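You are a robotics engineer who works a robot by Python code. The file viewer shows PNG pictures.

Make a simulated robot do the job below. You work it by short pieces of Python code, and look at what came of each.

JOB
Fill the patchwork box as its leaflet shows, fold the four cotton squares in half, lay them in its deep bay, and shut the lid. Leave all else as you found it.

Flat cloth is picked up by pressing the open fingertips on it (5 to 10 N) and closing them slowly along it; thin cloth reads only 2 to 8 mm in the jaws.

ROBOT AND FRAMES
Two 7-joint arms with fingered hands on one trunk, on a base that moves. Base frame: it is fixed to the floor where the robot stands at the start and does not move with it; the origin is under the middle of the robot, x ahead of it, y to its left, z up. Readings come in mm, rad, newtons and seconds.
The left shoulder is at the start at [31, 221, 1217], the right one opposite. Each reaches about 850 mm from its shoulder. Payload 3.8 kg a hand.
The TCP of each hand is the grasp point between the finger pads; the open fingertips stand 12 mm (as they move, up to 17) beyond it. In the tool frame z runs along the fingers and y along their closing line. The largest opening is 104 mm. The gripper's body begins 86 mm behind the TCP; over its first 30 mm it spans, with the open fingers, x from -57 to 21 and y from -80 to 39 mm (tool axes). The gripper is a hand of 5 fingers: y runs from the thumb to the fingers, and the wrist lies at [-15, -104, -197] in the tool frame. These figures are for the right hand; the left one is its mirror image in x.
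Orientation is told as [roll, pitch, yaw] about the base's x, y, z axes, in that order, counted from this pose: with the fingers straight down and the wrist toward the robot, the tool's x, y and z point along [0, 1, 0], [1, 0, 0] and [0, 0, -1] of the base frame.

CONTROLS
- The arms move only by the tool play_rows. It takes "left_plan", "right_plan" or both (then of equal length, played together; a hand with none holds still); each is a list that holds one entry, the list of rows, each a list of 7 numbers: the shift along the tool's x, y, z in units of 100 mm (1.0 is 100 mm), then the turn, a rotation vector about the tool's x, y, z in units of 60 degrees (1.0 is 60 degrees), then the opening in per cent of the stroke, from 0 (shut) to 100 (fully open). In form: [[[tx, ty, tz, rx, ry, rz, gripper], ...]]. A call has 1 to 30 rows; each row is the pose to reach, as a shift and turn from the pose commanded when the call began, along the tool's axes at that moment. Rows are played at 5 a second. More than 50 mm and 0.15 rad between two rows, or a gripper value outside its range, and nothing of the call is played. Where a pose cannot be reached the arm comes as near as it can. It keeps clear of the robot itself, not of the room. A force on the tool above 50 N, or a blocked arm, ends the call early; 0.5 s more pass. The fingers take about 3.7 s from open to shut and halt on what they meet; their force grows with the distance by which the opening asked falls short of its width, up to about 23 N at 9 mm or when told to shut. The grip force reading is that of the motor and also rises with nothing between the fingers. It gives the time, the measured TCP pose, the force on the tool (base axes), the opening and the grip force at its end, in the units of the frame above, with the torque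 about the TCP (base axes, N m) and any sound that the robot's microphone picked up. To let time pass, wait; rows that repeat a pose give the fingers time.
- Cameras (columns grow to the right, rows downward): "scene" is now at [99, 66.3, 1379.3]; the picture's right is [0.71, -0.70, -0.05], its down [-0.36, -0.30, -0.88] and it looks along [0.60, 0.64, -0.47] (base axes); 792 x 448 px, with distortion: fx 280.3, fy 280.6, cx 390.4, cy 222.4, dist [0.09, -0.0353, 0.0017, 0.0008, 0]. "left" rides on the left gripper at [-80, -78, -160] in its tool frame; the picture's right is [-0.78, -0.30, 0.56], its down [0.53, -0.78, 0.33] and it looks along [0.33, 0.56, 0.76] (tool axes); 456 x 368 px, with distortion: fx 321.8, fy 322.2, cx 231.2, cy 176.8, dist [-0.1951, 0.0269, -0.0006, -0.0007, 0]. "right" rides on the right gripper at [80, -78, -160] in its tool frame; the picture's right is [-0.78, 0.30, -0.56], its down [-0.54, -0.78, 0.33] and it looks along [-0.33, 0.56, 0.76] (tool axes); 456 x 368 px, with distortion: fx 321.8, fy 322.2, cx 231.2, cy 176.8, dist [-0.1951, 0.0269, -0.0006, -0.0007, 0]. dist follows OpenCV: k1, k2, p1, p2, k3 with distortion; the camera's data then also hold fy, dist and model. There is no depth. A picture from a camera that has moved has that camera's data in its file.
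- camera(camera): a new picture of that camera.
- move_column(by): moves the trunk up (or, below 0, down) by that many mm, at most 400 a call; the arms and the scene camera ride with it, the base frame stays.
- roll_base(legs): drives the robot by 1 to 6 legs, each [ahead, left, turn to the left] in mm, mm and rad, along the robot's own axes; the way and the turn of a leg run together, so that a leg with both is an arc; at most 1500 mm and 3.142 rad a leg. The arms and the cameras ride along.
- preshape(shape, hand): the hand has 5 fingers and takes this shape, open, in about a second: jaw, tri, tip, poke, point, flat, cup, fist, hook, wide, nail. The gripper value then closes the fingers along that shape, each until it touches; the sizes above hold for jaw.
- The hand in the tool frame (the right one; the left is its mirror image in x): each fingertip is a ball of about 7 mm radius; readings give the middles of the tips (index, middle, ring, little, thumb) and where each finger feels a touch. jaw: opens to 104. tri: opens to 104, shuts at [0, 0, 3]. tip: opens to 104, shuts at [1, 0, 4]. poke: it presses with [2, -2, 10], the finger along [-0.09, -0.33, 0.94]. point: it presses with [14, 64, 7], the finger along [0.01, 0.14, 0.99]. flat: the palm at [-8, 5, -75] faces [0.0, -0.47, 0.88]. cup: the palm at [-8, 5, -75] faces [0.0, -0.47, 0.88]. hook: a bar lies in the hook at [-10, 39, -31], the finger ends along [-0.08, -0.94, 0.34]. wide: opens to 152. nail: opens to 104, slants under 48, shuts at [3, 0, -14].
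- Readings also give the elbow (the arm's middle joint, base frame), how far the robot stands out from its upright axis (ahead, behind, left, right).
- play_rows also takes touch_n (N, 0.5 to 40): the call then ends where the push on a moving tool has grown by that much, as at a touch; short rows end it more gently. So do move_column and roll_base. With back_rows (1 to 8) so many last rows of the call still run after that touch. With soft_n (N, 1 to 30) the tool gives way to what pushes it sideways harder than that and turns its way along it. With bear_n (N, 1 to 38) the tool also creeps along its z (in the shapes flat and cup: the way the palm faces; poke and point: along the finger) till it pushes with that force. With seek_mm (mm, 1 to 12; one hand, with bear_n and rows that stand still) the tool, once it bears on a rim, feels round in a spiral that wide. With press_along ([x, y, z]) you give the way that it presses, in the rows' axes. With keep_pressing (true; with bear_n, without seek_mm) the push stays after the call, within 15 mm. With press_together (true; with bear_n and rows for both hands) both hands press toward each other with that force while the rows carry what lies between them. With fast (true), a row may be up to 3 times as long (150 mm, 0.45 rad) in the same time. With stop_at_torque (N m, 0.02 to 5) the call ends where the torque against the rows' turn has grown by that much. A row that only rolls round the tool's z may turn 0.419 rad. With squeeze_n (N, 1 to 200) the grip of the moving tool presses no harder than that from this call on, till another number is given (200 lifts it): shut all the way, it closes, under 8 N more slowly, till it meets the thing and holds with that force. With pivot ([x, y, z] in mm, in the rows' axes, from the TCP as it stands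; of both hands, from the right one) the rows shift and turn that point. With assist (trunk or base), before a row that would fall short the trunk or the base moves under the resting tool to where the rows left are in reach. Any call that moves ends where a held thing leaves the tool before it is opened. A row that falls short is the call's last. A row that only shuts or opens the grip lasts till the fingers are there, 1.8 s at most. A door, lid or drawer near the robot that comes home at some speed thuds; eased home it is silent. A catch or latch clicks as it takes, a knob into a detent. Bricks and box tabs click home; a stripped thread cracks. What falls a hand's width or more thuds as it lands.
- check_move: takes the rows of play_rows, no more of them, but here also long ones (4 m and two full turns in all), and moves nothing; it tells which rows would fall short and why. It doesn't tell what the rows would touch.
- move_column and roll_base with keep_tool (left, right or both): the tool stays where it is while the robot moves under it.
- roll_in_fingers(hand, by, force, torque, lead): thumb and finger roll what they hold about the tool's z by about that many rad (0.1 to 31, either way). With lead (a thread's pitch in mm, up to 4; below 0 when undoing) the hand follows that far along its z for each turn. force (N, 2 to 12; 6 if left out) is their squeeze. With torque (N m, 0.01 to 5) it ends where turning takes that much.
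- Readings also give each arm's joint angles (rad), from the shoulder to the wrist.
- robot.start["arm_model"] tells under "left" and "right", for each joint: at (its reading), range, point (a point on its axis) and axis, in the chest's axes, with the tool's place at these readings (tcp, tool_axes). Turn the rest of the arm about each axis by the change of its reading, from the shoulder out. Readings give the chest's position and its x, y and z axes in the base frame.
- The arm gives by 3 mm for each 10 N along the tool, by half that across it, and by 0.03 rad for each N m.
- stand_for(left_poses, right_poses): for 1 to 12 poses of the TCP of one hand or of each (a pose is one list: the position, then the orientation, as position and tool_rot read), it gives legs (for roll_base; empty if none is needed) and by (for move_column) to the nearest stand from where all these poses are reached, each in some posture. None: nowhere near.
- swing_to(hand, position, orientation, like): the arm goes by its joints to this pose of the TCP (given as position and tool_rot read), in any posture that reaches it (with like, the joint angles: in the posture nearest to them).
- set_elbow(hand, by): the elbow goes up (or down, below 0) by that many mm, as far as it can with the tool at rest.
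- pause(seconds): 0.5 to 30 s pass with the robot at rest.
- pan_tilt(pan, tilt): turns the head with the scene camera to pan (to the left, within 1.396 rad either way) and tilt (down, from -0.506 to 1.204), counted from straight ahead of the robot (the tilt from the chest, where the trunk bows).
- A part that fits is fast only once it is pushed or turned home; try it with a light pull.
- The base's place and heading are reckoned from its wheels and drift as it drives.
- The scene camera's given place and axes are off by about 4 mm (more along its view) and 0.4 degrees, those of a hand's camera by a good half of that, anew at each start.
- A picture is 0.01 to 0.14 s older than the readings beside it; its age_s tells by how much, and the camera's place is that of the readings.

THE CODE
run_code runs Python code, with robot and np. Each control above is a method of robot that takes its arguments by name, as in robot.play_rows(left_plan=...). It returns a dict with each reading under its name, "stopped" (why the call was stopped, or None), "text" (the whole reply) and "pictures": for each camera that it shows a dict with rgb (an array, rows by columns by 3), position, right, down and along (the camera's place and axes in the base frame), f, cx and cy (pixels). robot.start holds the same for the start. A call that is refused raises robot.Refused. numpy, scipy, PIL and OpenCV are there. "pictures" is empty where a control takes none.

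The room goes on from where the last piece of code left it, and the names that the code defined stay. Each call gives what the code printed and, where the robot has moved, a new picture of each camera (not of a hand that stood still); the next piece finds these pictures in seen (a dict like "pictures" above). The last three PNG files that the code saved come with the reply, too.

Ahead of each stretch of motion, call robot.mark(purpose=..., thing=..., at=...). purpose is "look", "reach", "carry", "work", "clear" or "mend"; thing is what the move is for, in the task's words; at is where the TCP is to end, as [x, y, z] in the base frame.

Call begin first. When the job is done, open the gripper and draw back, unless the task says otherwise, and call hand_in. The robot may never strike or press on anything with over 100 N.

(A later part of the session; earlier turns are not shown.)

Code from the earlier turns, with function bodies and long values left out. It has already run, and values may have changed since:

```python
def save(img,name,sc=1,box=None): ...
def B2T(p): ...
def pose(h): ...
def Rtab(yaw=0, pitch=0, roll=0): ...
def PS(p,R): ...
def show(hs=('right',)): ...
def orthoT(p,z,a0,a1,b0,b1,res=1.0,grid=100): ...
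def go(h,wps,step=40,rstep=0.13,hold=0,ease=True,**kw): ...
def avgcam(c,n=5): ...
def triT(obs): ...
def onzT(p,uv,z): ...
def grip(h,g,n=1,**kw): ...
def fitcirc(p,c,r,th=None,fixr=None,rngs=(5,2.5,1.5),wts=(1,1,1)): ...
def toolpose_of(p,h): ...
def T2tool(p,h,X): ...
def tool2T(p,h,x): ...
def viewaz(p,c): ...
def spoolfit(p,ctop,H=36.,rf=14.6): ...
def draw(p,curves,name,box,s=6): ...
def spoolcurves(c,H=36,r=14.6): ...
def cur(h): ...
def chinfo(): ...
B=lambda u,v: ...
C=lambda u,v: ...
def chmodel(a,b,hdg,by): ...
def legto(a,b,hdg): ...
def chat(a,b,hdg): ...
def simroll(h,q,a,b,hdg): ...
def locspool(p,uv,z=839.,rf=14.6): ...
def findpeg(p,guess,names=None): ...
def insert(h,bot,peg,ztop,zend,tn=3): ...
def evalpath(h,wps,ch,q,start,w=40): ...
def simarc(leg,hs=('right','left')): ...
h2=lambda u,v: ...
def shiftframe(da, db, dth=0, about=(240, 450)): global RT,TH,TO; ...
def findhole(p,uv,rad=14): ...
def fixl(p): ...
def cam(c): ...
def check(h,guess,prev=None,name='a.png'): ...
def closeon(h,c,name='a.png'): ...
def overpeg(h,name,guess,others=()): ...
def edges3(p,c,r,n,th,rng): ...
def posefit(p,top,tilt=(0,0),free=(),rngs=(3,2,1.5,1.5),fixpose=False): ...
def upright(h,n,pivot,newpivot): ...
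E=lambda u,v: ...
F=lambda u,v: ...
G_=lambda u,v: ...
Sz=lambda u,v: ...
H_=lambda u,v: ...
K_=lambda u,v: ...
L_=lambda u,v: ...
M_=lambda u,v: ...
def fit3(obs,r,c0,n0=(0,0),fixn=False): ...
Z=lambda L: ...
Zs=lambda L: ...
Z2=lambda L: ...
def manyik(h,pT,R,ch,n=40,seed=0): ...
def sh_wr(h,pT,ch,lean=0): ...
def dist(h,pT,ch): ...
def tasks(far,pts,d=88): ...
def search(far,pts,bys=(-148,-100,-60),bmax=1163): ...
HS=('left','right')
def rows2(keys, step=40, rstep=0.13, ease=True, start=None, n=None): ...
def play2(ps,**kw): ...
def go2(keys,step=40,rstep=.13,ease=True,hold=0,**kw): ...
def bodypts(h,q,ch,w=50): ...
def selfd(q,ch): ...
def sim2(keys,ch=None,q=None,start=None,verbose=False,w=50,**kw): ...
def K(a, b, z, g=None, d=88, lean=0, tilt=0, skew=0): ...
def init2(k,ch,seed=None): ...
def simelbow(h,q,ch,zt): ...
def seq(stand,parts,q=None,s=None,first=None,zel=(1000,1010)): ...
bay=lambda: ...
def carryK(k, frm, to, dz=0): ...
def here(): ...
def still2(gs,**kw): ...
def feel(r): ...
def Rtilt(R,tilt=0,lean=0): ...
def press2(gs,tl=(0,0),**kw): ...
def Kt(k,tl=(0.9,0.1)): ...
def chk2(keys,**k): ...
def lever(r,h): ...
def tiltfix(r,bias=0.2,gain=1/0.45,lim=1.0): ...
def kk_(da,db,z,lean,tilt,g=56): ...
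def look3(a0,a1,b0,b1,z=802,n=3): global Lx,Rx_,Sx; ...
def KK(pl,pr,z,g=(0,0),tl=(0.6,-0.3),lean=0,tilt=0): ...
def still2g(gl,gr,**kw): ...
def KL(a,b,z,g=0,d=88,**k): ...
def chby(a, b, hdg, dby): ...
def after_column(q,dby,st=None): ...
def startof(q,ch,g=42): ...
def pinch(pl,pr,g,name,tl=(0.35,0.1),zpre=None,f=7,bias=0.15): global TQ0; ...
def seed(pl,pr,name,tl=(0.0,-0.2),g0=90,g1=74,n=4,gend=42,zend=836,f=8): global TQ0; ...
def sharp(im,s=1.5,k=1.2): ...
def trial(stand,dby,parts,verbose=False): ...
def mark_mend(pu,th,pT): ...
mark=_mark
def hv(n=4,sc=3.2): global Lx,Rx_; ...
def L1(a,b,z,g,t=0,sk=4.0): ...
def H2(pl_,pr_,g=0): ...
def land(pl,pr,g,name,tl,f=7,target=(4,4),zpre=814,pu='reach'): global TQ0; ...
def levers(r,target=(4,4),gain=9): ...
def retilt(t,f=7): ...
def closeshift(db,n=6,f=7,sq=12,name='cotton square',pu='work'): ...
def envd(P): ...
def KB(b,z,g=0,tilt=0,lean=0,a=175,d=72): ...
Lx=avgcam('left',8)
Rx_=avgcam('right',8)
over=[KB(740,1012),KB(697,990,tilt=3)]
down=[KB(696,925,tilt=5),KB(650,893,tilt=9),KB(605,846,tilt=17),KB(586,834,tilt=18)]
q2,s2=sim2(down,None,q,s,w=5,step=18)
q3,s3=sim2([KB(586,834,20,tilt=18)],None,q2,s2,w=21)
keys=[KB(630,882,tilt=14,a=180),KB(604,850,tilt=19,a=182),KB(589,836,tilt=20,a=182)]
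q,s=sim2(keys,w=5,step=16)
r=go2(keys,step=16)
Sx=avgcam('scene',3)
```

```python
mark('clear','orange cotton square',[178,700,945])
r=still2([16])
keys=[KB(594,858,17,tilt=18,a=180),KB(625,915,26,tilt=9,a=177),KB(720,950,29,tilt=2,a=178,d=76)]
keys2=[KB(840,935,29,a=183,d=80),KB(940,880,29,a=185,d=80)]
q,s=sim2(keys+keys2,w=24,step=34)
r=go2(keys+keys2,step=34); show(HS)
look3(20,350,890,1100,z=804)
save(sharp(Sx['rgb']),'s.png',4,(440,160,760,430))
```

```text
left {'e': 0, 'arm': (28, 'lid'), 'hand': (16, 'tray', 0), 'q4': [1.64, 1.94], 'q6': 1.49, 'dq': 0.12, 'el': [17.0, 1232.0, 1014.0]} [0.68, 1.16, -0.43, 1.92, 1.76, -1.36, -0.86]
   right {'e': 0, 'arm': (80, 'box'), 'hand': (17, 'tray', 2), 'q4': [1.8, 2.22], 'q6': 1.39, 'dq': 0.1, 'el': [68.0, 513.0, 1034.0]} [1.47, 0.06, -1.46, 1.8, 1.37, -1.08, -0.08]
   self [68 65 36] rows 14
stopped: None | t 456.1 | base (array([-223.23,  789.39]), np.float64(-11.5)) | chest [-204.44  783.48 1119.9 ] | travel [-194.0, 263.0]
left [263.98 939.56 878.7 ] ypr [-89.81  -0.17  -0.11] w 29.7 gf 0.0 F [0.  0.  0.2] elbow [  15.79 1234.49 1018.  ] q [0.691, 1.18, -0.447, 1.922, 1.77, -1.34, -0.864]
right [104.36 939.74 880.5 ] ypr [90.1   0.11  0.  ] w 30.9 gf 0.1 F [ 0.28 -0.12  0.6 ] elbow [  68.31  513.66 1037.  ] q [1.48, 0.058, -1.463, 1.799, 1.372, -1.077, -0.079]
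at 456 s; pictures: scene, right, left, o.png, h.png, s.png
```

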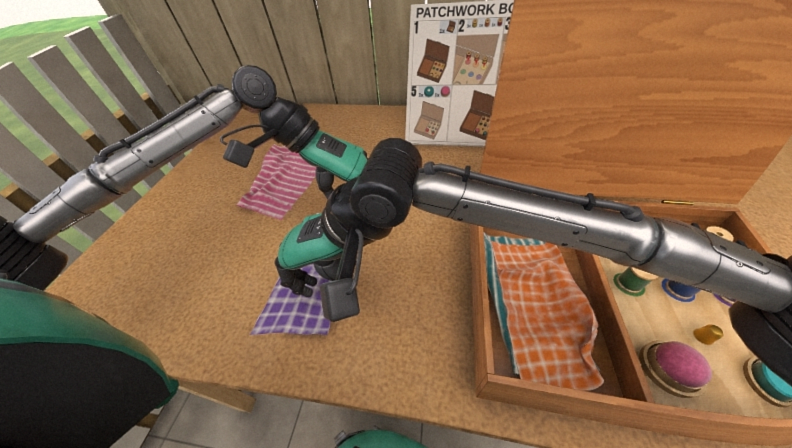

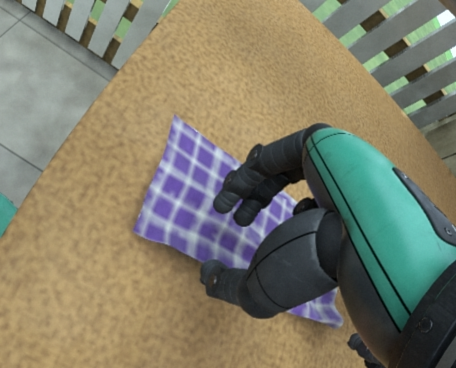

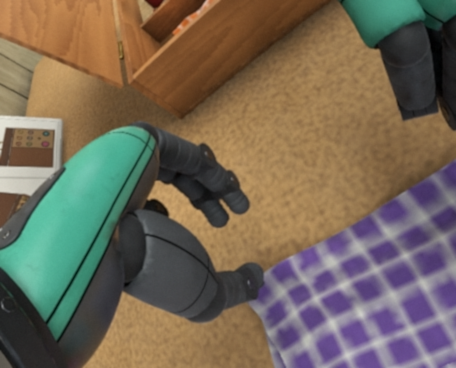

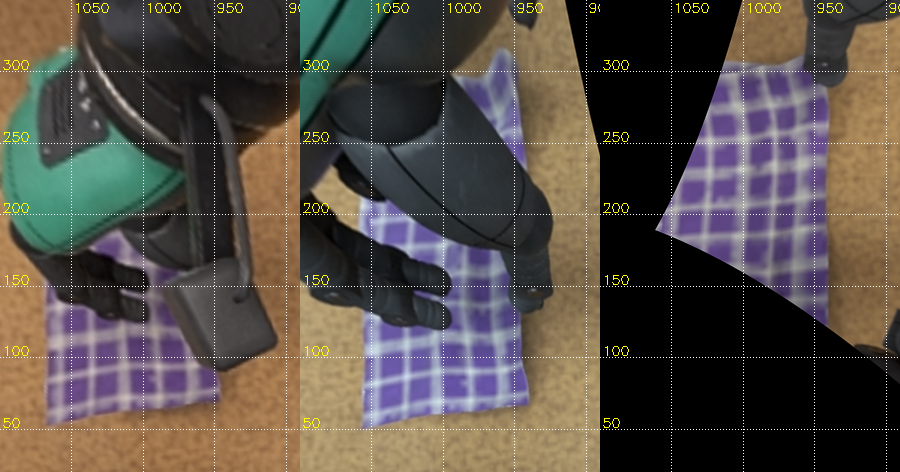

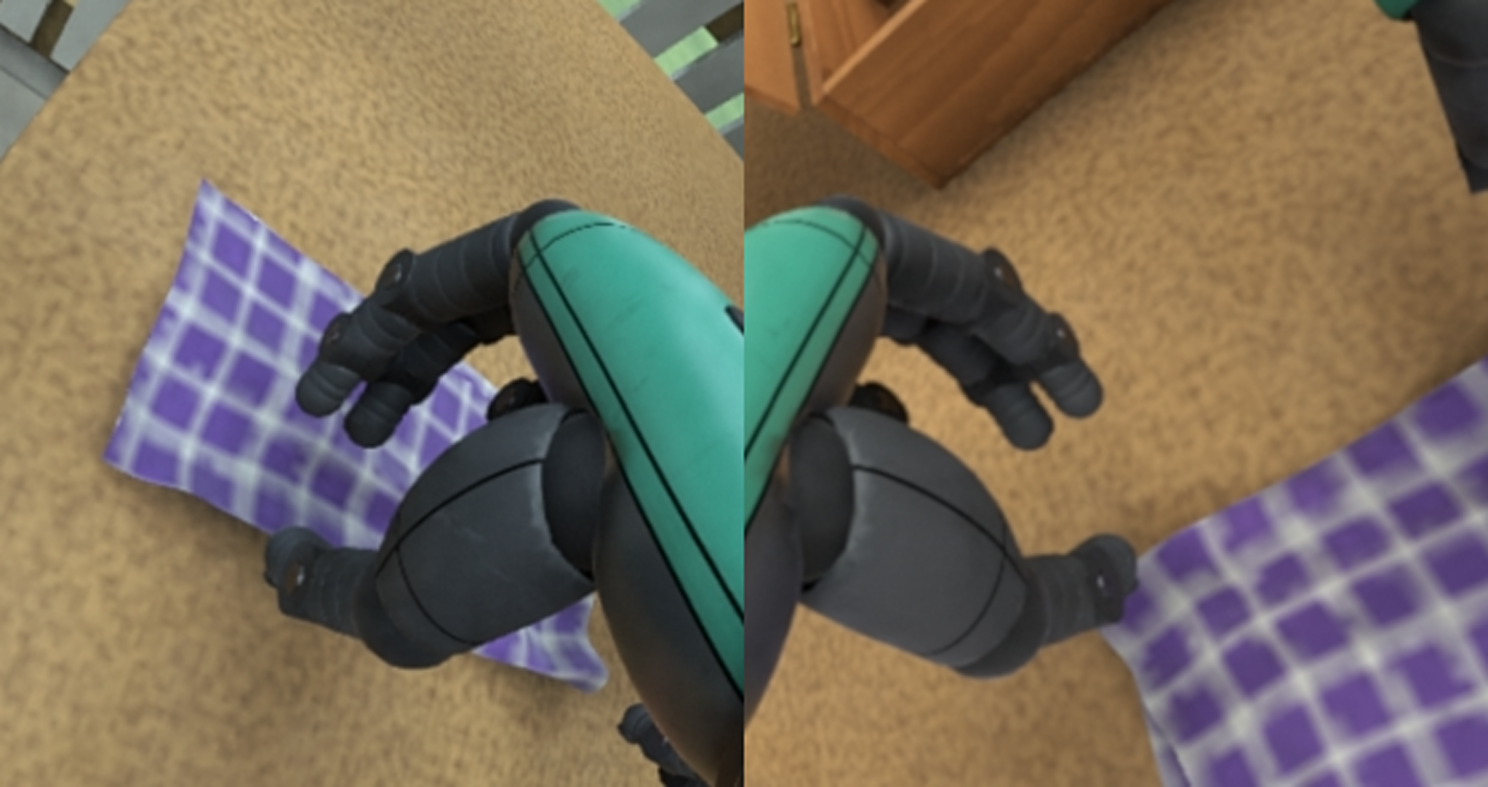

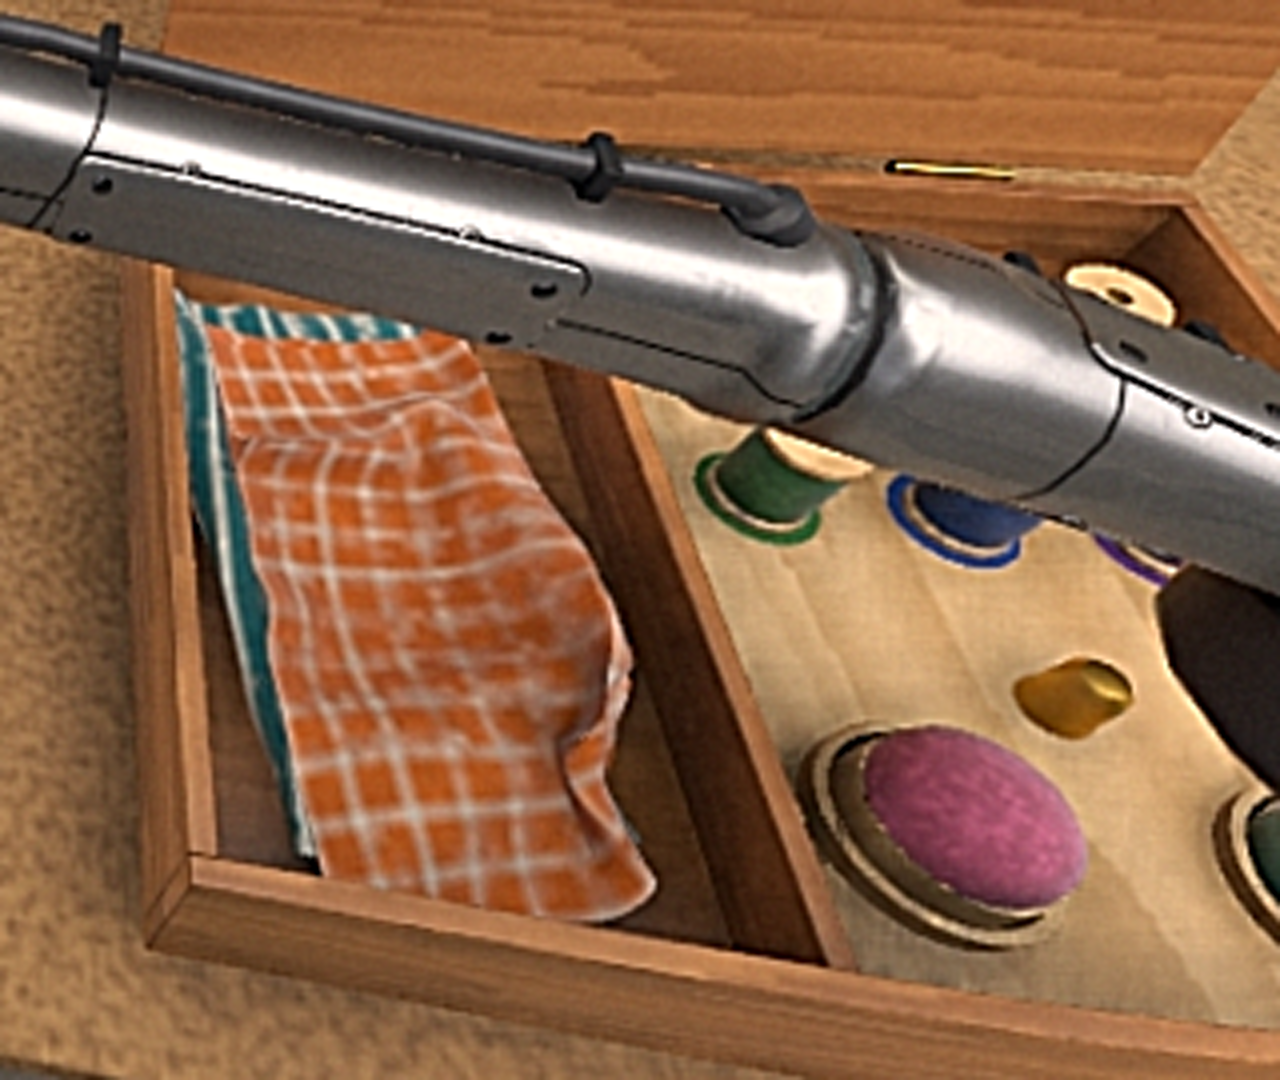

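```python
save(sharp(orthoT(Sx,818,20,340,540,730,0.4,20),3),'o.png')
pl,pr=(262,949),(108,951)
r=land(pl,pr,(28,28),'purple cotton square',(-0.4,-0.3),f=6); t=levers(r,target=(-4,-4)); hv()
```

```text
left {'e': 0, 'arm': (126, 'table'), 'hand': (999,), 'q4': [1.87, 1.92], 'q6': 1.33, 'dq': 0.03, 'el': [5.0, 1235.0, 1006.0]} [0.57, 1.17, -0.49, 1.87, 1.72, -1.24, -0.99]
   right {'e': 0, 'arm': (52, 'box'), 'hand': (999,), 'q4': [1.72, 1.79], 'q6': 1.06, 'dq': 0.02, 'el': [60.0, 522.0, 1008.0]} [1.38, 0.03, -1.57, 1.72, 1.27, -0.96, -0.11]
   self [ 72 142  33] rows 6
F0 [array([-0.1,  0. ,  0.1]), array([ 0.8, -0.1,  0.5])]
   left lever 9 F 7.1 z 809.5 -> tilt -0.84 [0]
   right lever -27 F 8.6 z 809.5 -> tilt 1.50 [4]
at 459 s; pictures: scene, right, left, o.png, h.png
```

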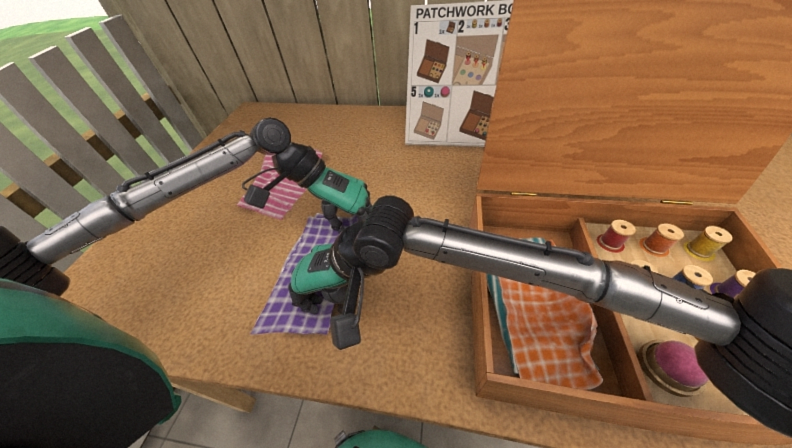

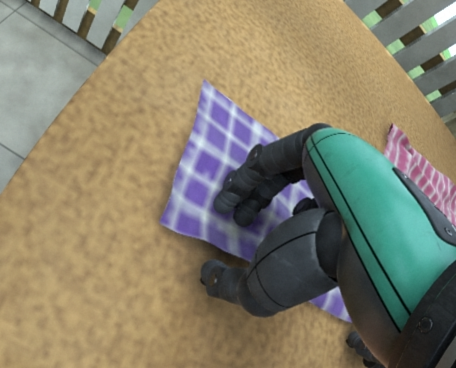

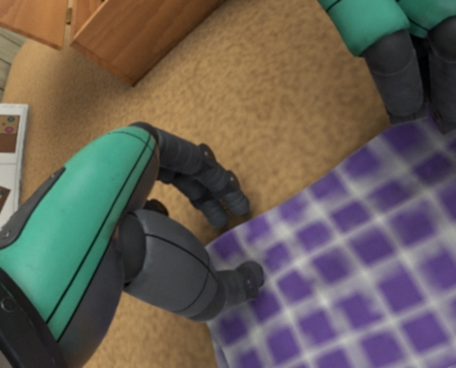

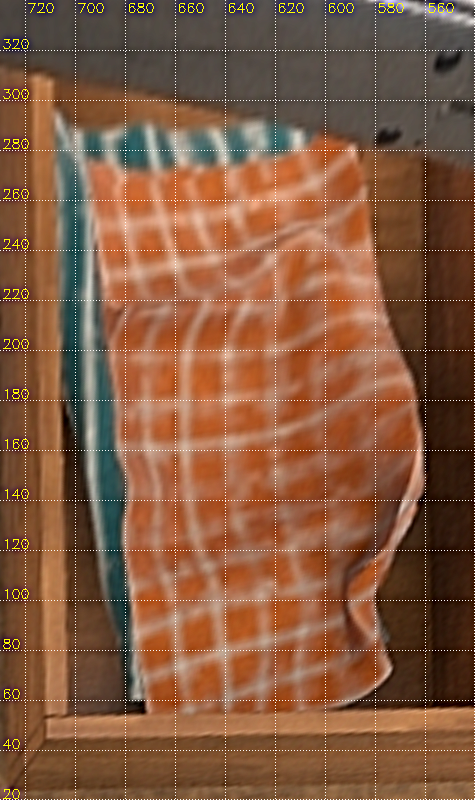

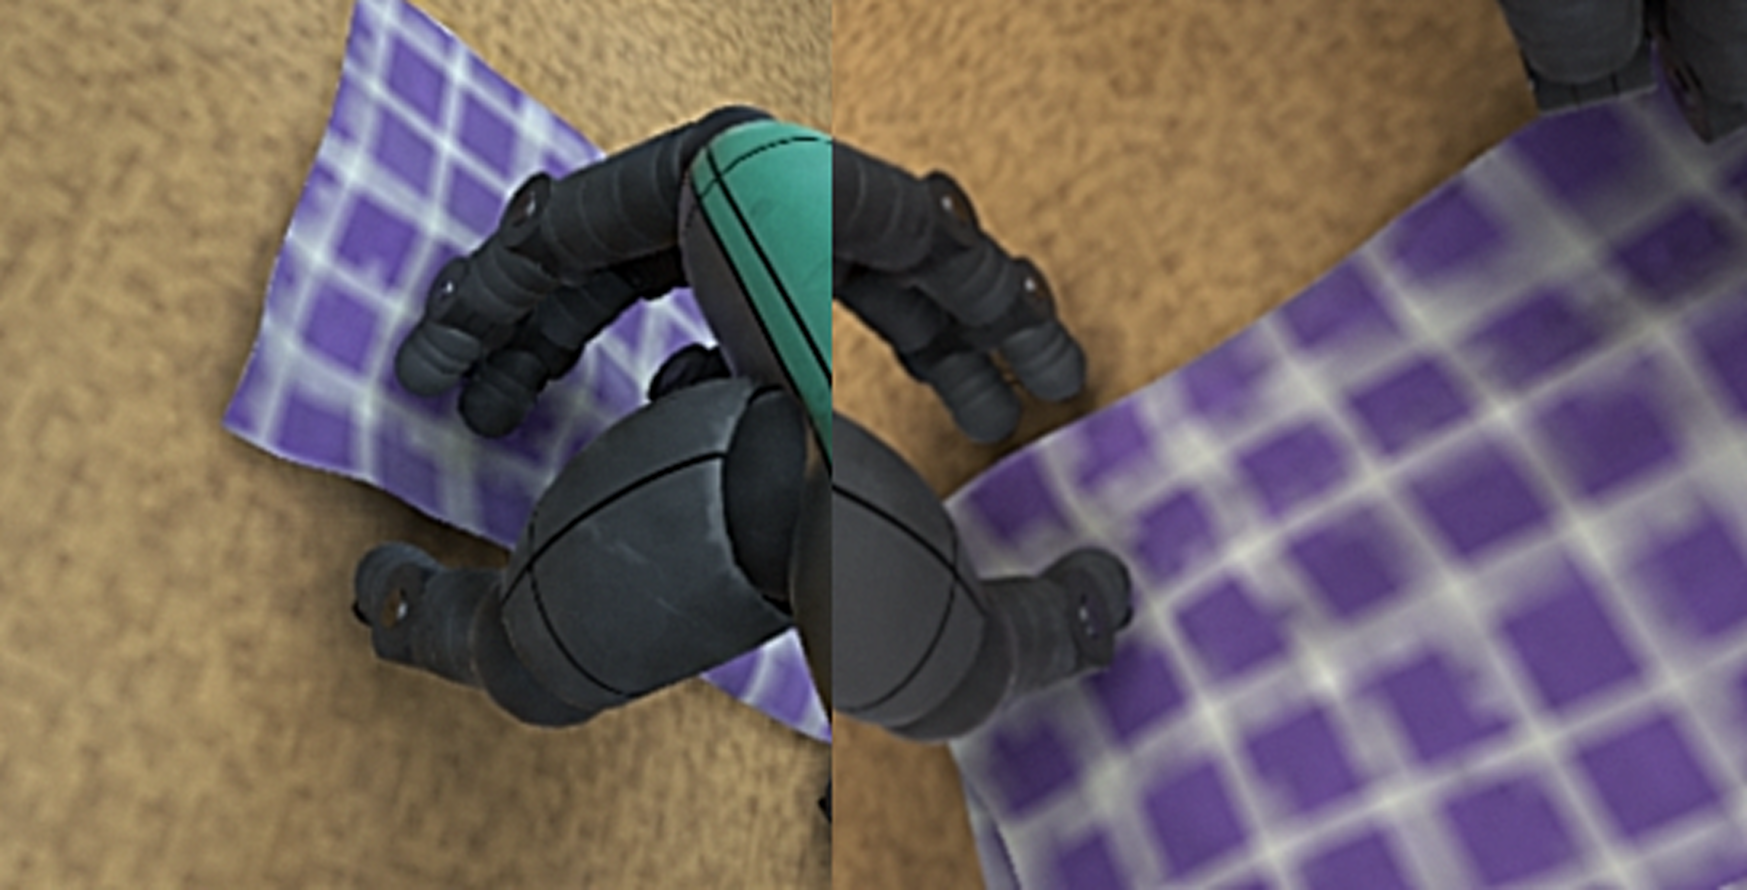

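```python
r=retilt([-0.4,0.9],f=6); t=levers(r,target=(-4,-4))
r=closeshift((6,6),n=6,f=6,sq=18,name='purple cotton square'); hv()
```

```text
left lever -20 F 5.7 z 810.1 -> tilt 0.83 [0]
   right lever -8 F 5.4 z 809.2 -> tilt 0.18 [4]
stopped: None | t 462.5 | base (array([-223.23,  789.39]), np.float64(-11.5)) | chest [-205.07  782.77 1119.5 ] | travel [-194.0, 263.0]
left [262.16 954.46 810.3 ] ypr [-90.72   0.69   0.52] w 0.0 gf 17.8 F [-0.18 -1.44  5.8 ] elbow [   1.56 1237.05 1006.9 ] q [0.552, 1.182, -0.475, 1.871, 1.723, -1.232, -1.005]
right [107.35 956.51 810.3 ] ypr [89.13  0.17 -0.23] w 0.0 gf 18.3 F [ 2.05 -1.31  5.4 ] elbow [  59.68  529.16 1004.1 ] q [1.37, 0.01, -1.567, 1.695, 1.25, -0.977, -0.103]
  left touch [None, [10.0, 1.0, 11.0], None, None, None] tq [-0.   -0.09  0.06] tips [[-4.2, 4.4, 5.2], [7.7, 1.9, 5.4], [1.3, -8.8, 2.5]]
  right touch [] tq [-0.08  0.09  0.05] tips [[7.7, 1.3, 3.9], [-6.6, -0.2, 3.8], [0.2, -4.8, 3.6]]
at 463 s; pictures: scene, right, left, h.png
```

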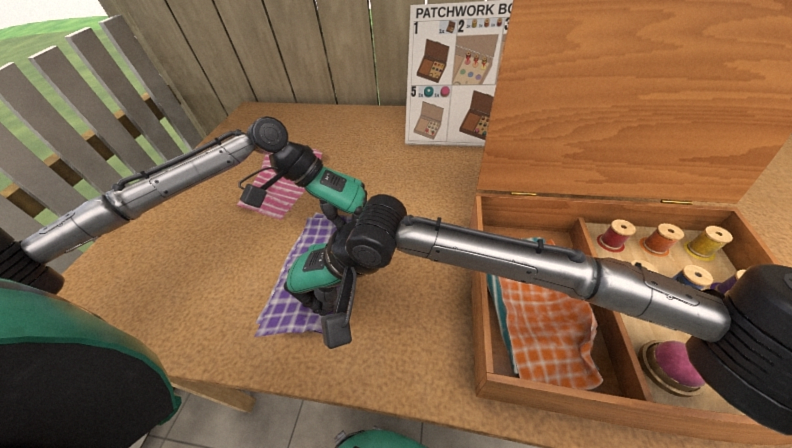

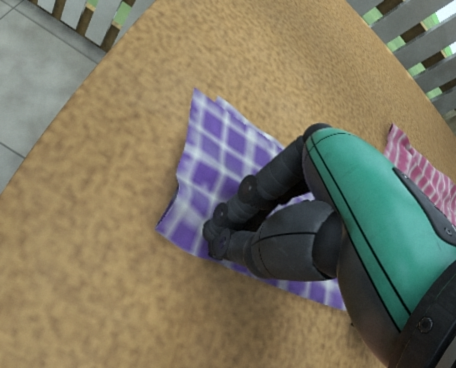

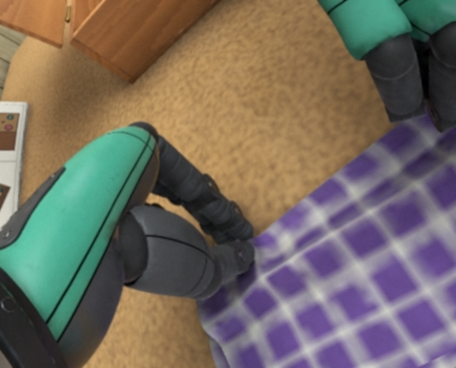

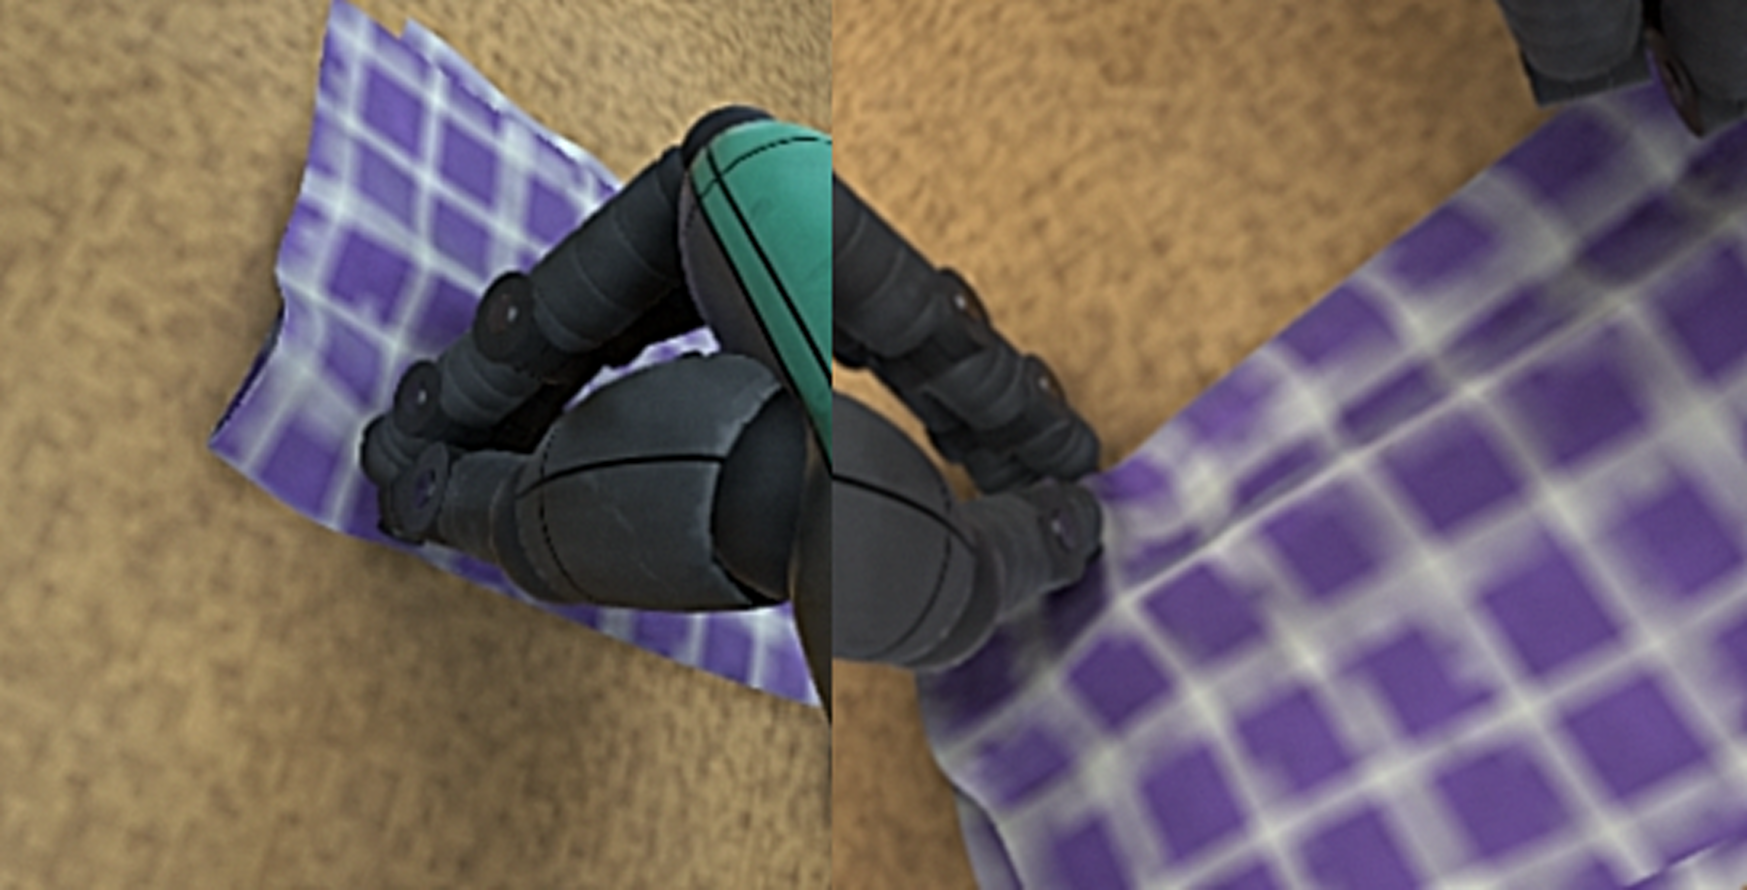

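```python
mark('carry','purple cotton square',[185,960,830])
r=go2([KK((260,958),(110,960),831,0,(-0.4,0.3))],step=8); show(HS); feel(r); hv()
save(np.hstack([sharp(orthoT(p_,806,40,340,910,1090,0.4,20),3) for p_ in (Rx_,Lx)]),'o.png')
```

```text
stopped: None | t 463.9 | base (array([-223.23,  789.39]), np.float64(-11.5)) | chest [-204.31  783.54 1119.6 ] | travel [-194.0, 263.0]
left [260.62 959.02 828.9 ] ypr [-90.72   0.69  -0.11] w 0.0 gf 17.2 F [ 0.01 -0.22  0.1 ] elbow [   0.93 1240.68 1014.9 ] q [0.565, 1.206, -0.449, 1.89, 1.756, -1.264, -0.984]
right [110.03 961.02 828.2 ] ypr [89.07  0.4   0.29] w 0.0 gf 3.3 F [0.76 0.   0.2 ] elbow [  63.04  534.26 1011.  ] q [1.393, -0.009, -1.534, 1.686, 1.285, -1.012, -0.101]
  left touch [] tq [0.02 0.   0.01] tips [[-4.2, 4.4, 5.2], [7.7, 1.9, 5.4], [1.3, -8.8, 2.5]]
  right touch [] tq [-0.02  0.1   0.03] tips [[9.2, 3.5, 4.2], [-9.2, 3.0, 3.9], [0.2, -4.8, 3.6]]
at 464 s; pictures: scene, right, left, h.png, o.png
```

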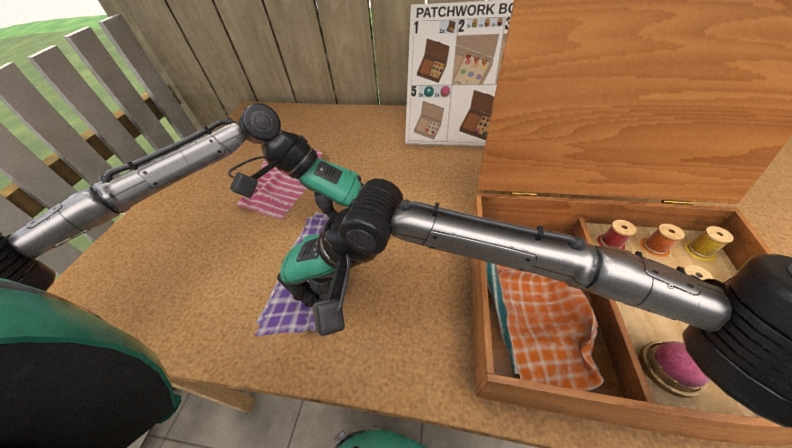

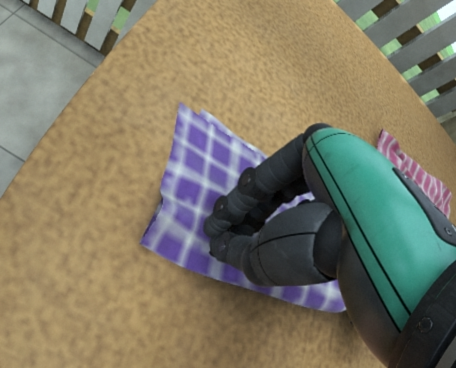

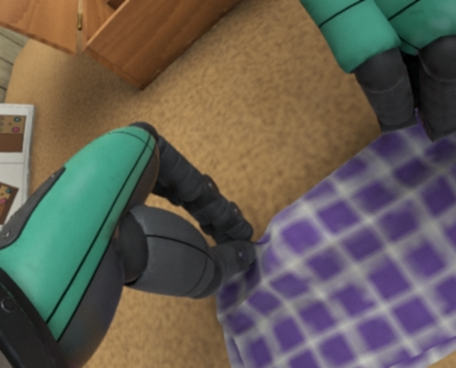

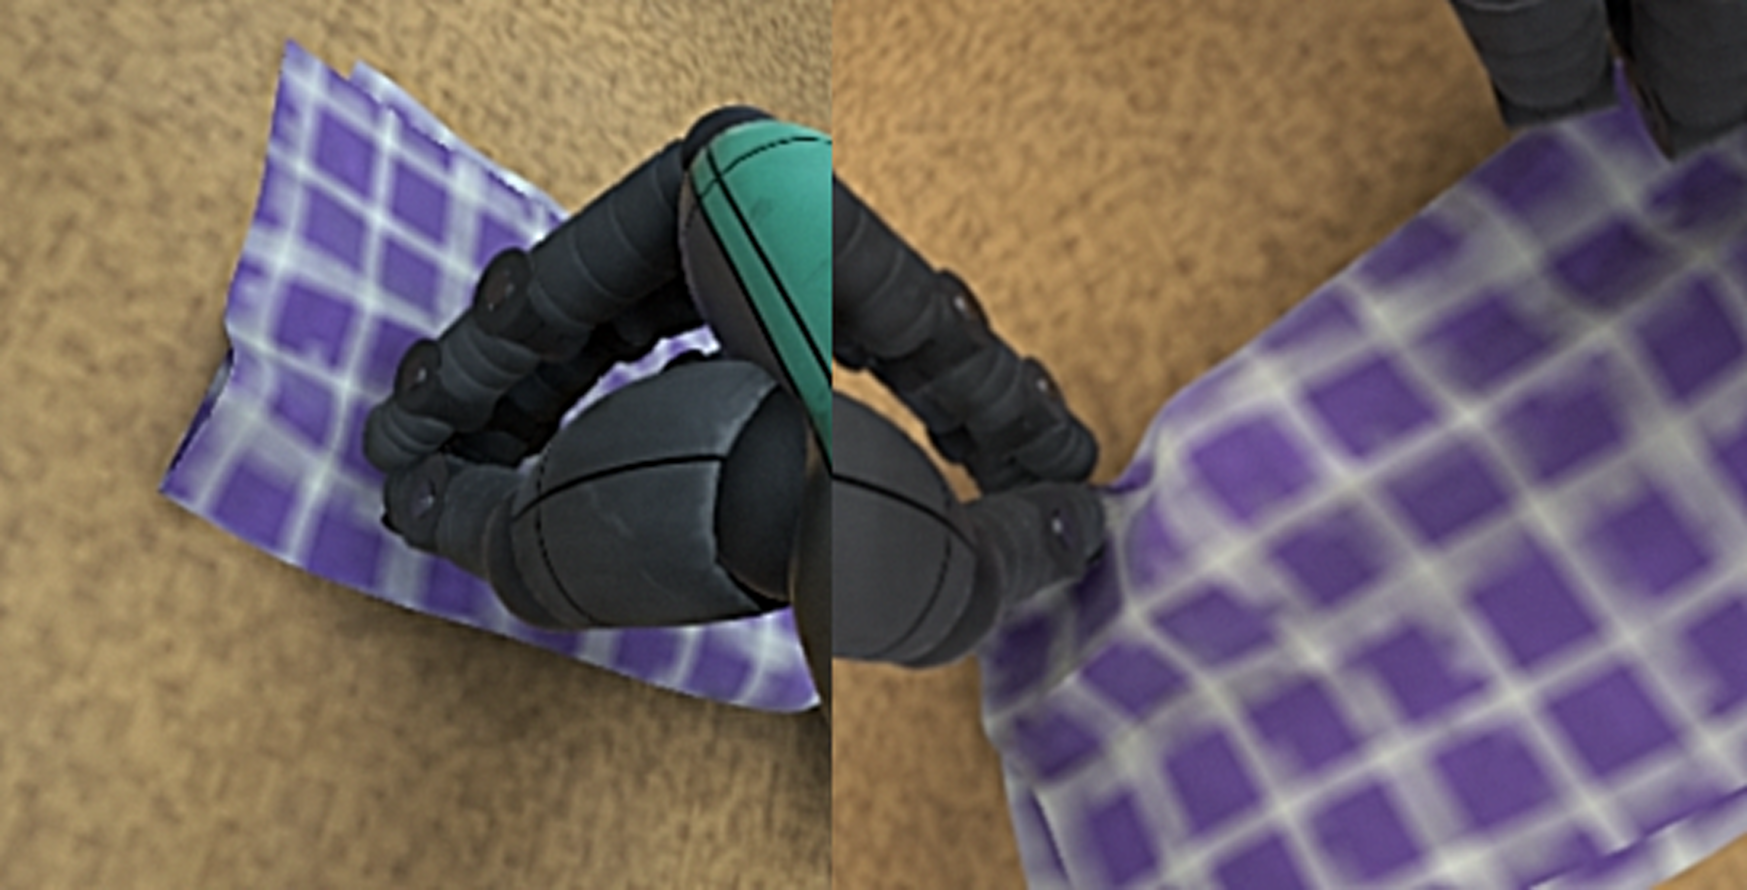

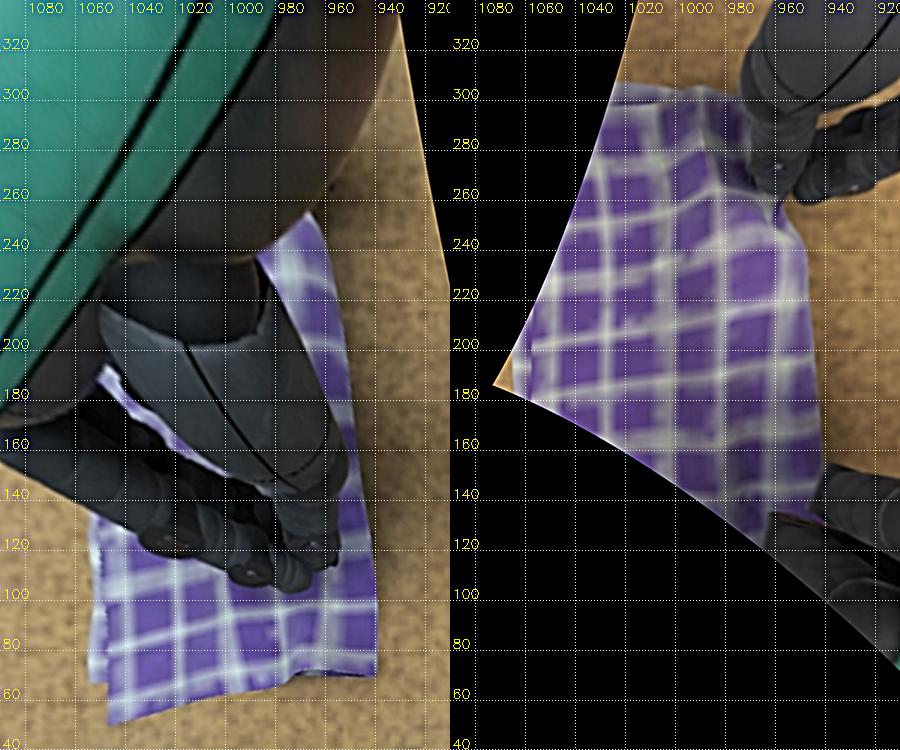

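```python
mark('mend','purple cotton square',[110,950,840])
RL=pose('left')[1]
def R1(a,b,z,g,t=0,sk=0.): return (np.array([a,b,z],float),Rtilt(Rtab(90+sk),t),g)
keys=[{'left':(np.array([258,970,848.]),RL,0),'right':R1(110,955,840,30,0.3,4)},{'left':(np.array([254,985,868.]),RL,0),'right':R1(112,952,842,30,0.3,8)}]
q,s=sim2(keys,step=8)
r=go2(keys,step=8,hold=1); show(HS); feel(r); hv()
save(np.hstack([sharp(orthoT(p_,808,40,340,910,1090,0.4,20),3) for p_ in (Rx_,Lx)]),'o.png')
print(B2T(Lx['position']),B2T(Rx_['position']))
```

```text
left {'e': 0, 'arm': (145, 'table'), 'hand': (999,), 'q4': [1.89, 1.92], 'q6': 1.29, 'dq': 0.03, 'el': [-11.0, 1256.0, 1048.0]} [0.53, 1.33, -0.36, 1.92, 1.89, -1.29, -1.01]
   right {'e': 0, 'arm': (58, 'box'), 'hand': (999,), 'q4': [1.65, 1.69], 'q6': 1.06, 'dq': 0.04, 'el': [64.0, 532.0, 1016.0]} [1.41, -0.0, -1.49, 1.65, 1.43, -1.06, -0.33]
   self [ 71 144  28] rows 7
stopped: None | t 466.1 | base (array([-223.23,  789.39]), np.float64(-11.5)) | chest [-204.26  783.4  1119.6 ] | travel [-194.0, 263.0]
left [254.32 985.38 867.7 ] ypr [-90.72   0.8   -0.17] w 0.0 gf 18.3 F [-0.04 -0.09  0.1 ] elbow [ -10.63 1256.45 1047.  ] q [0.529, 1.332, -0.356, 1.918, 1.887, -1.29, -1.009]
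right [112.84 951.79 841.8 ] ypr [98.01  0.4   0.11] w 30.7 gf 0.1 F [ 0.68 -0.18  0.1 ] elbow [  64.49  532.55 1016.  ] q [1.405, -0.003, -1.491, 1.651, 1.429, -1.065, -0.333]
  left touch [] tq [ 0.01 -0.02  0.02] tips [[-4.2, 4.4, 5.2], [7.7, 1.9, 5.4], [1.3, -8.8, 2.5]]
  right touch [] tq [0.01 0.08 0.02] tips [[9.1, 21.4, 3.9], [-9.2, 22.4, 4.5], [-0.6, -24.3, 2.8]]
[ 174.83 1061.25 1028.76] [  44.01  864.87 1002.8 ]
at 466 s; pictures: scene, right, left, h.png, o.png
```

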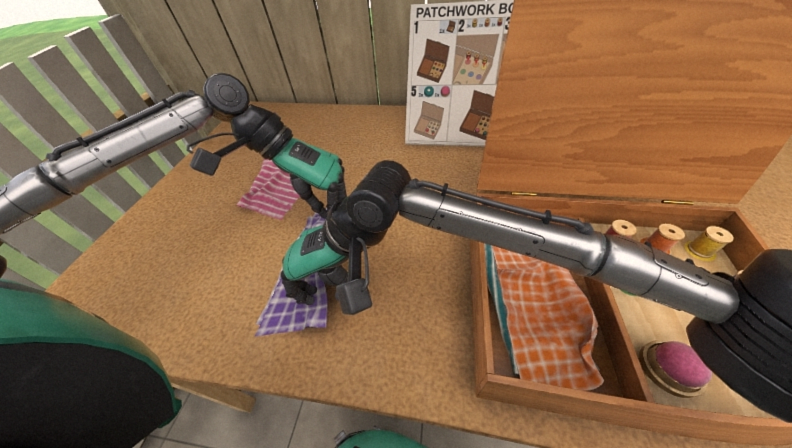

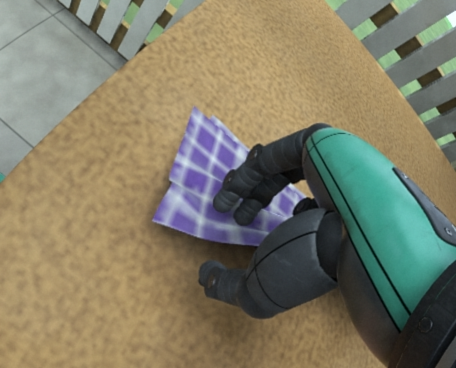

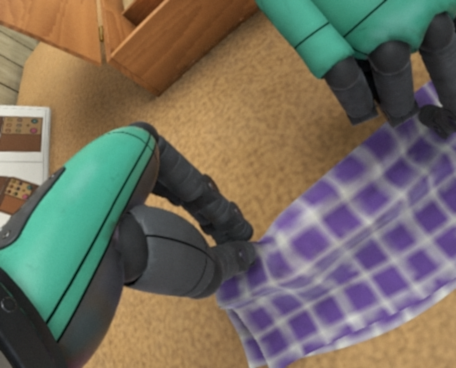

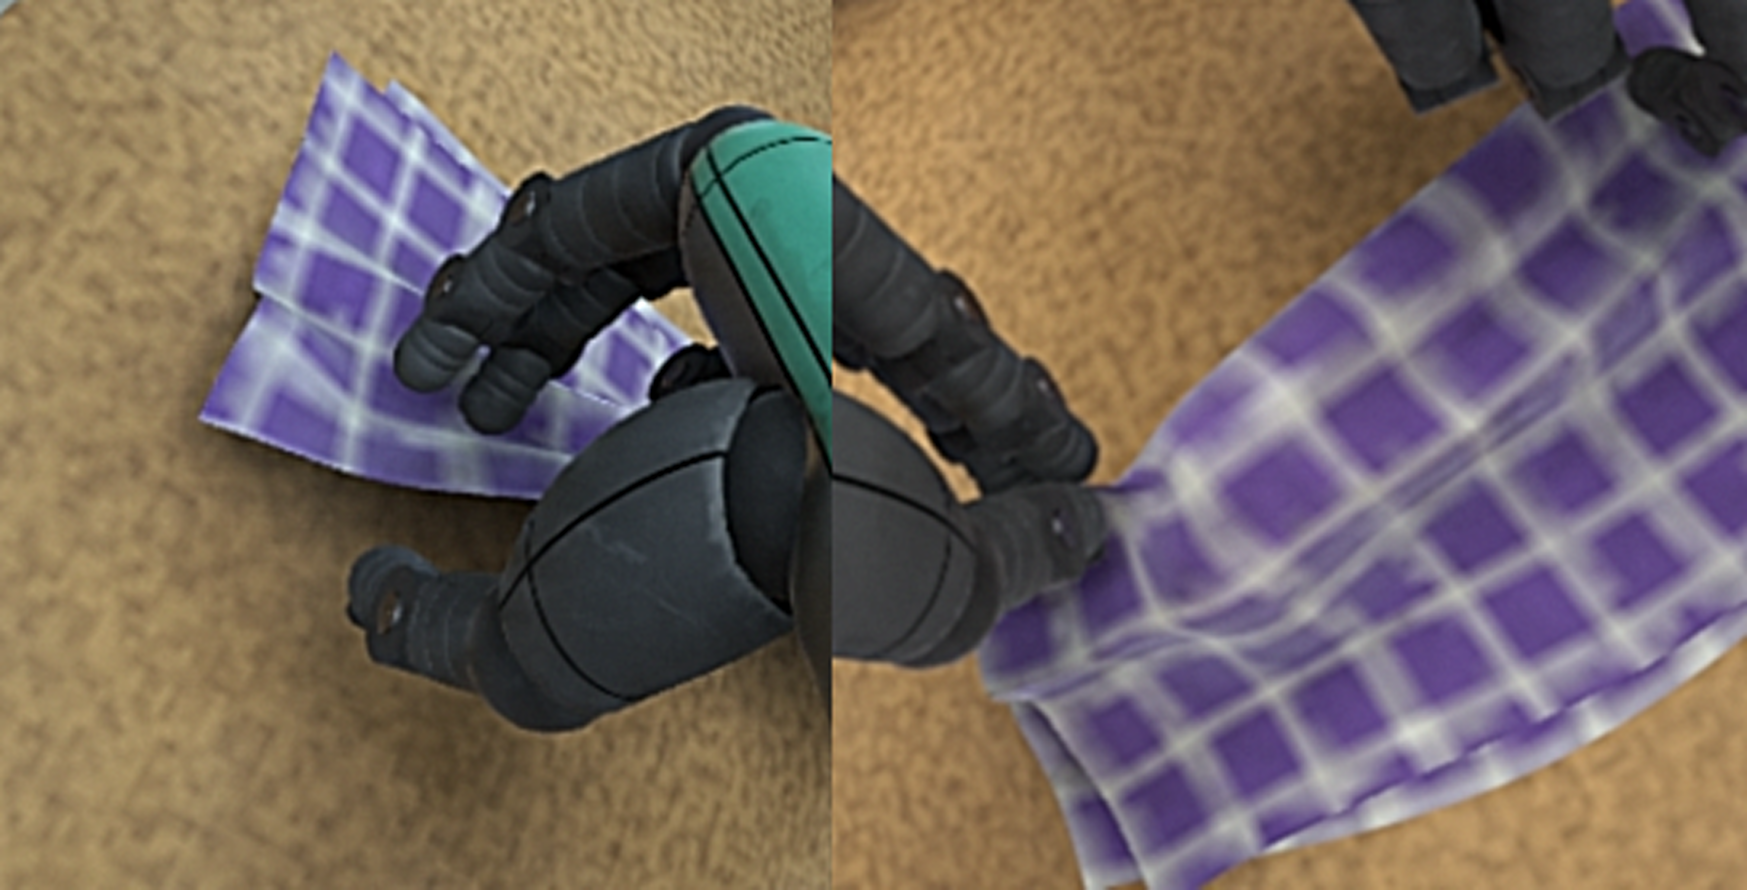

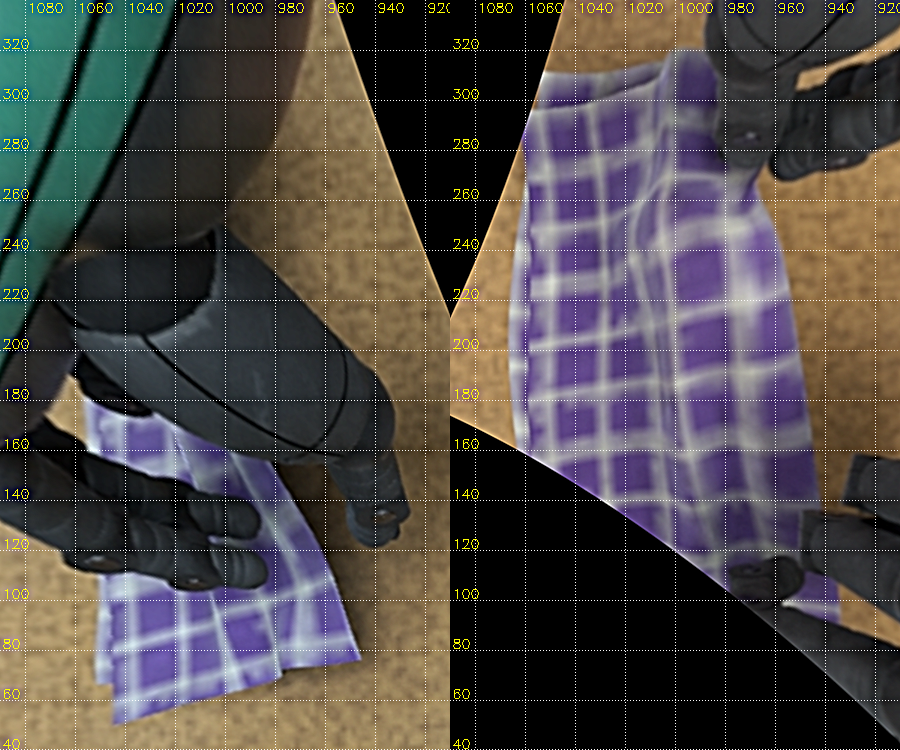

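```python
mark('mend','purple cotton square',[114,957,815])
r=go('right',[R1(114,954,828,30,0.3,10),R1(114,957,815,30,0.3,10)],step=9)
r=grip('right',0,2,squeeze_n=18); show(HS); feel(r); hv()
```

```text
stopped: None | t 469.7 | base (array([-223.19,  789.48]), np.float64(-11.5)) | chest [-204.39  783.35 1119.6 ] | travel [-194.0, 263.0]
left [254.14 985.24 867.5 ] ypr [-90.72   0.8   -0.17] w 0.0 gf 18.0 F [-0.25 -0.33 -0.1 ] elbow [ -10.81 1256.53 1046.9 ] q [0.529, 1.33, -0.356, 1.918, 1.885, -1.292, -1.007]
right [113.28 956.92 815.6 ] ypr [100.19   0.4    0.11] w 0.0 gf 17.5 F [ 1.08 -0.02  1.5 ] elbow [  60.12  540.93 1003.  ] q [1.361, -0.028, -1.52, 1.59, 1.429, -1.042, -0.419]
  left touch [] tq [ 0.04 -0.01  0.02] tips [[-4.2, 4.4, 5.2], [7.7, 1.9, 5.4], [1.3, -8.8, 2.5]]
  right touch [] tq [-0.07  0.11  0.06] tips [[10.2, -2.3, 2.6], [-10.0, -2.1, 2.9], [-0.2, -0.3, 2.1]]
at 470 s; pictures: scene, right, h.png
```

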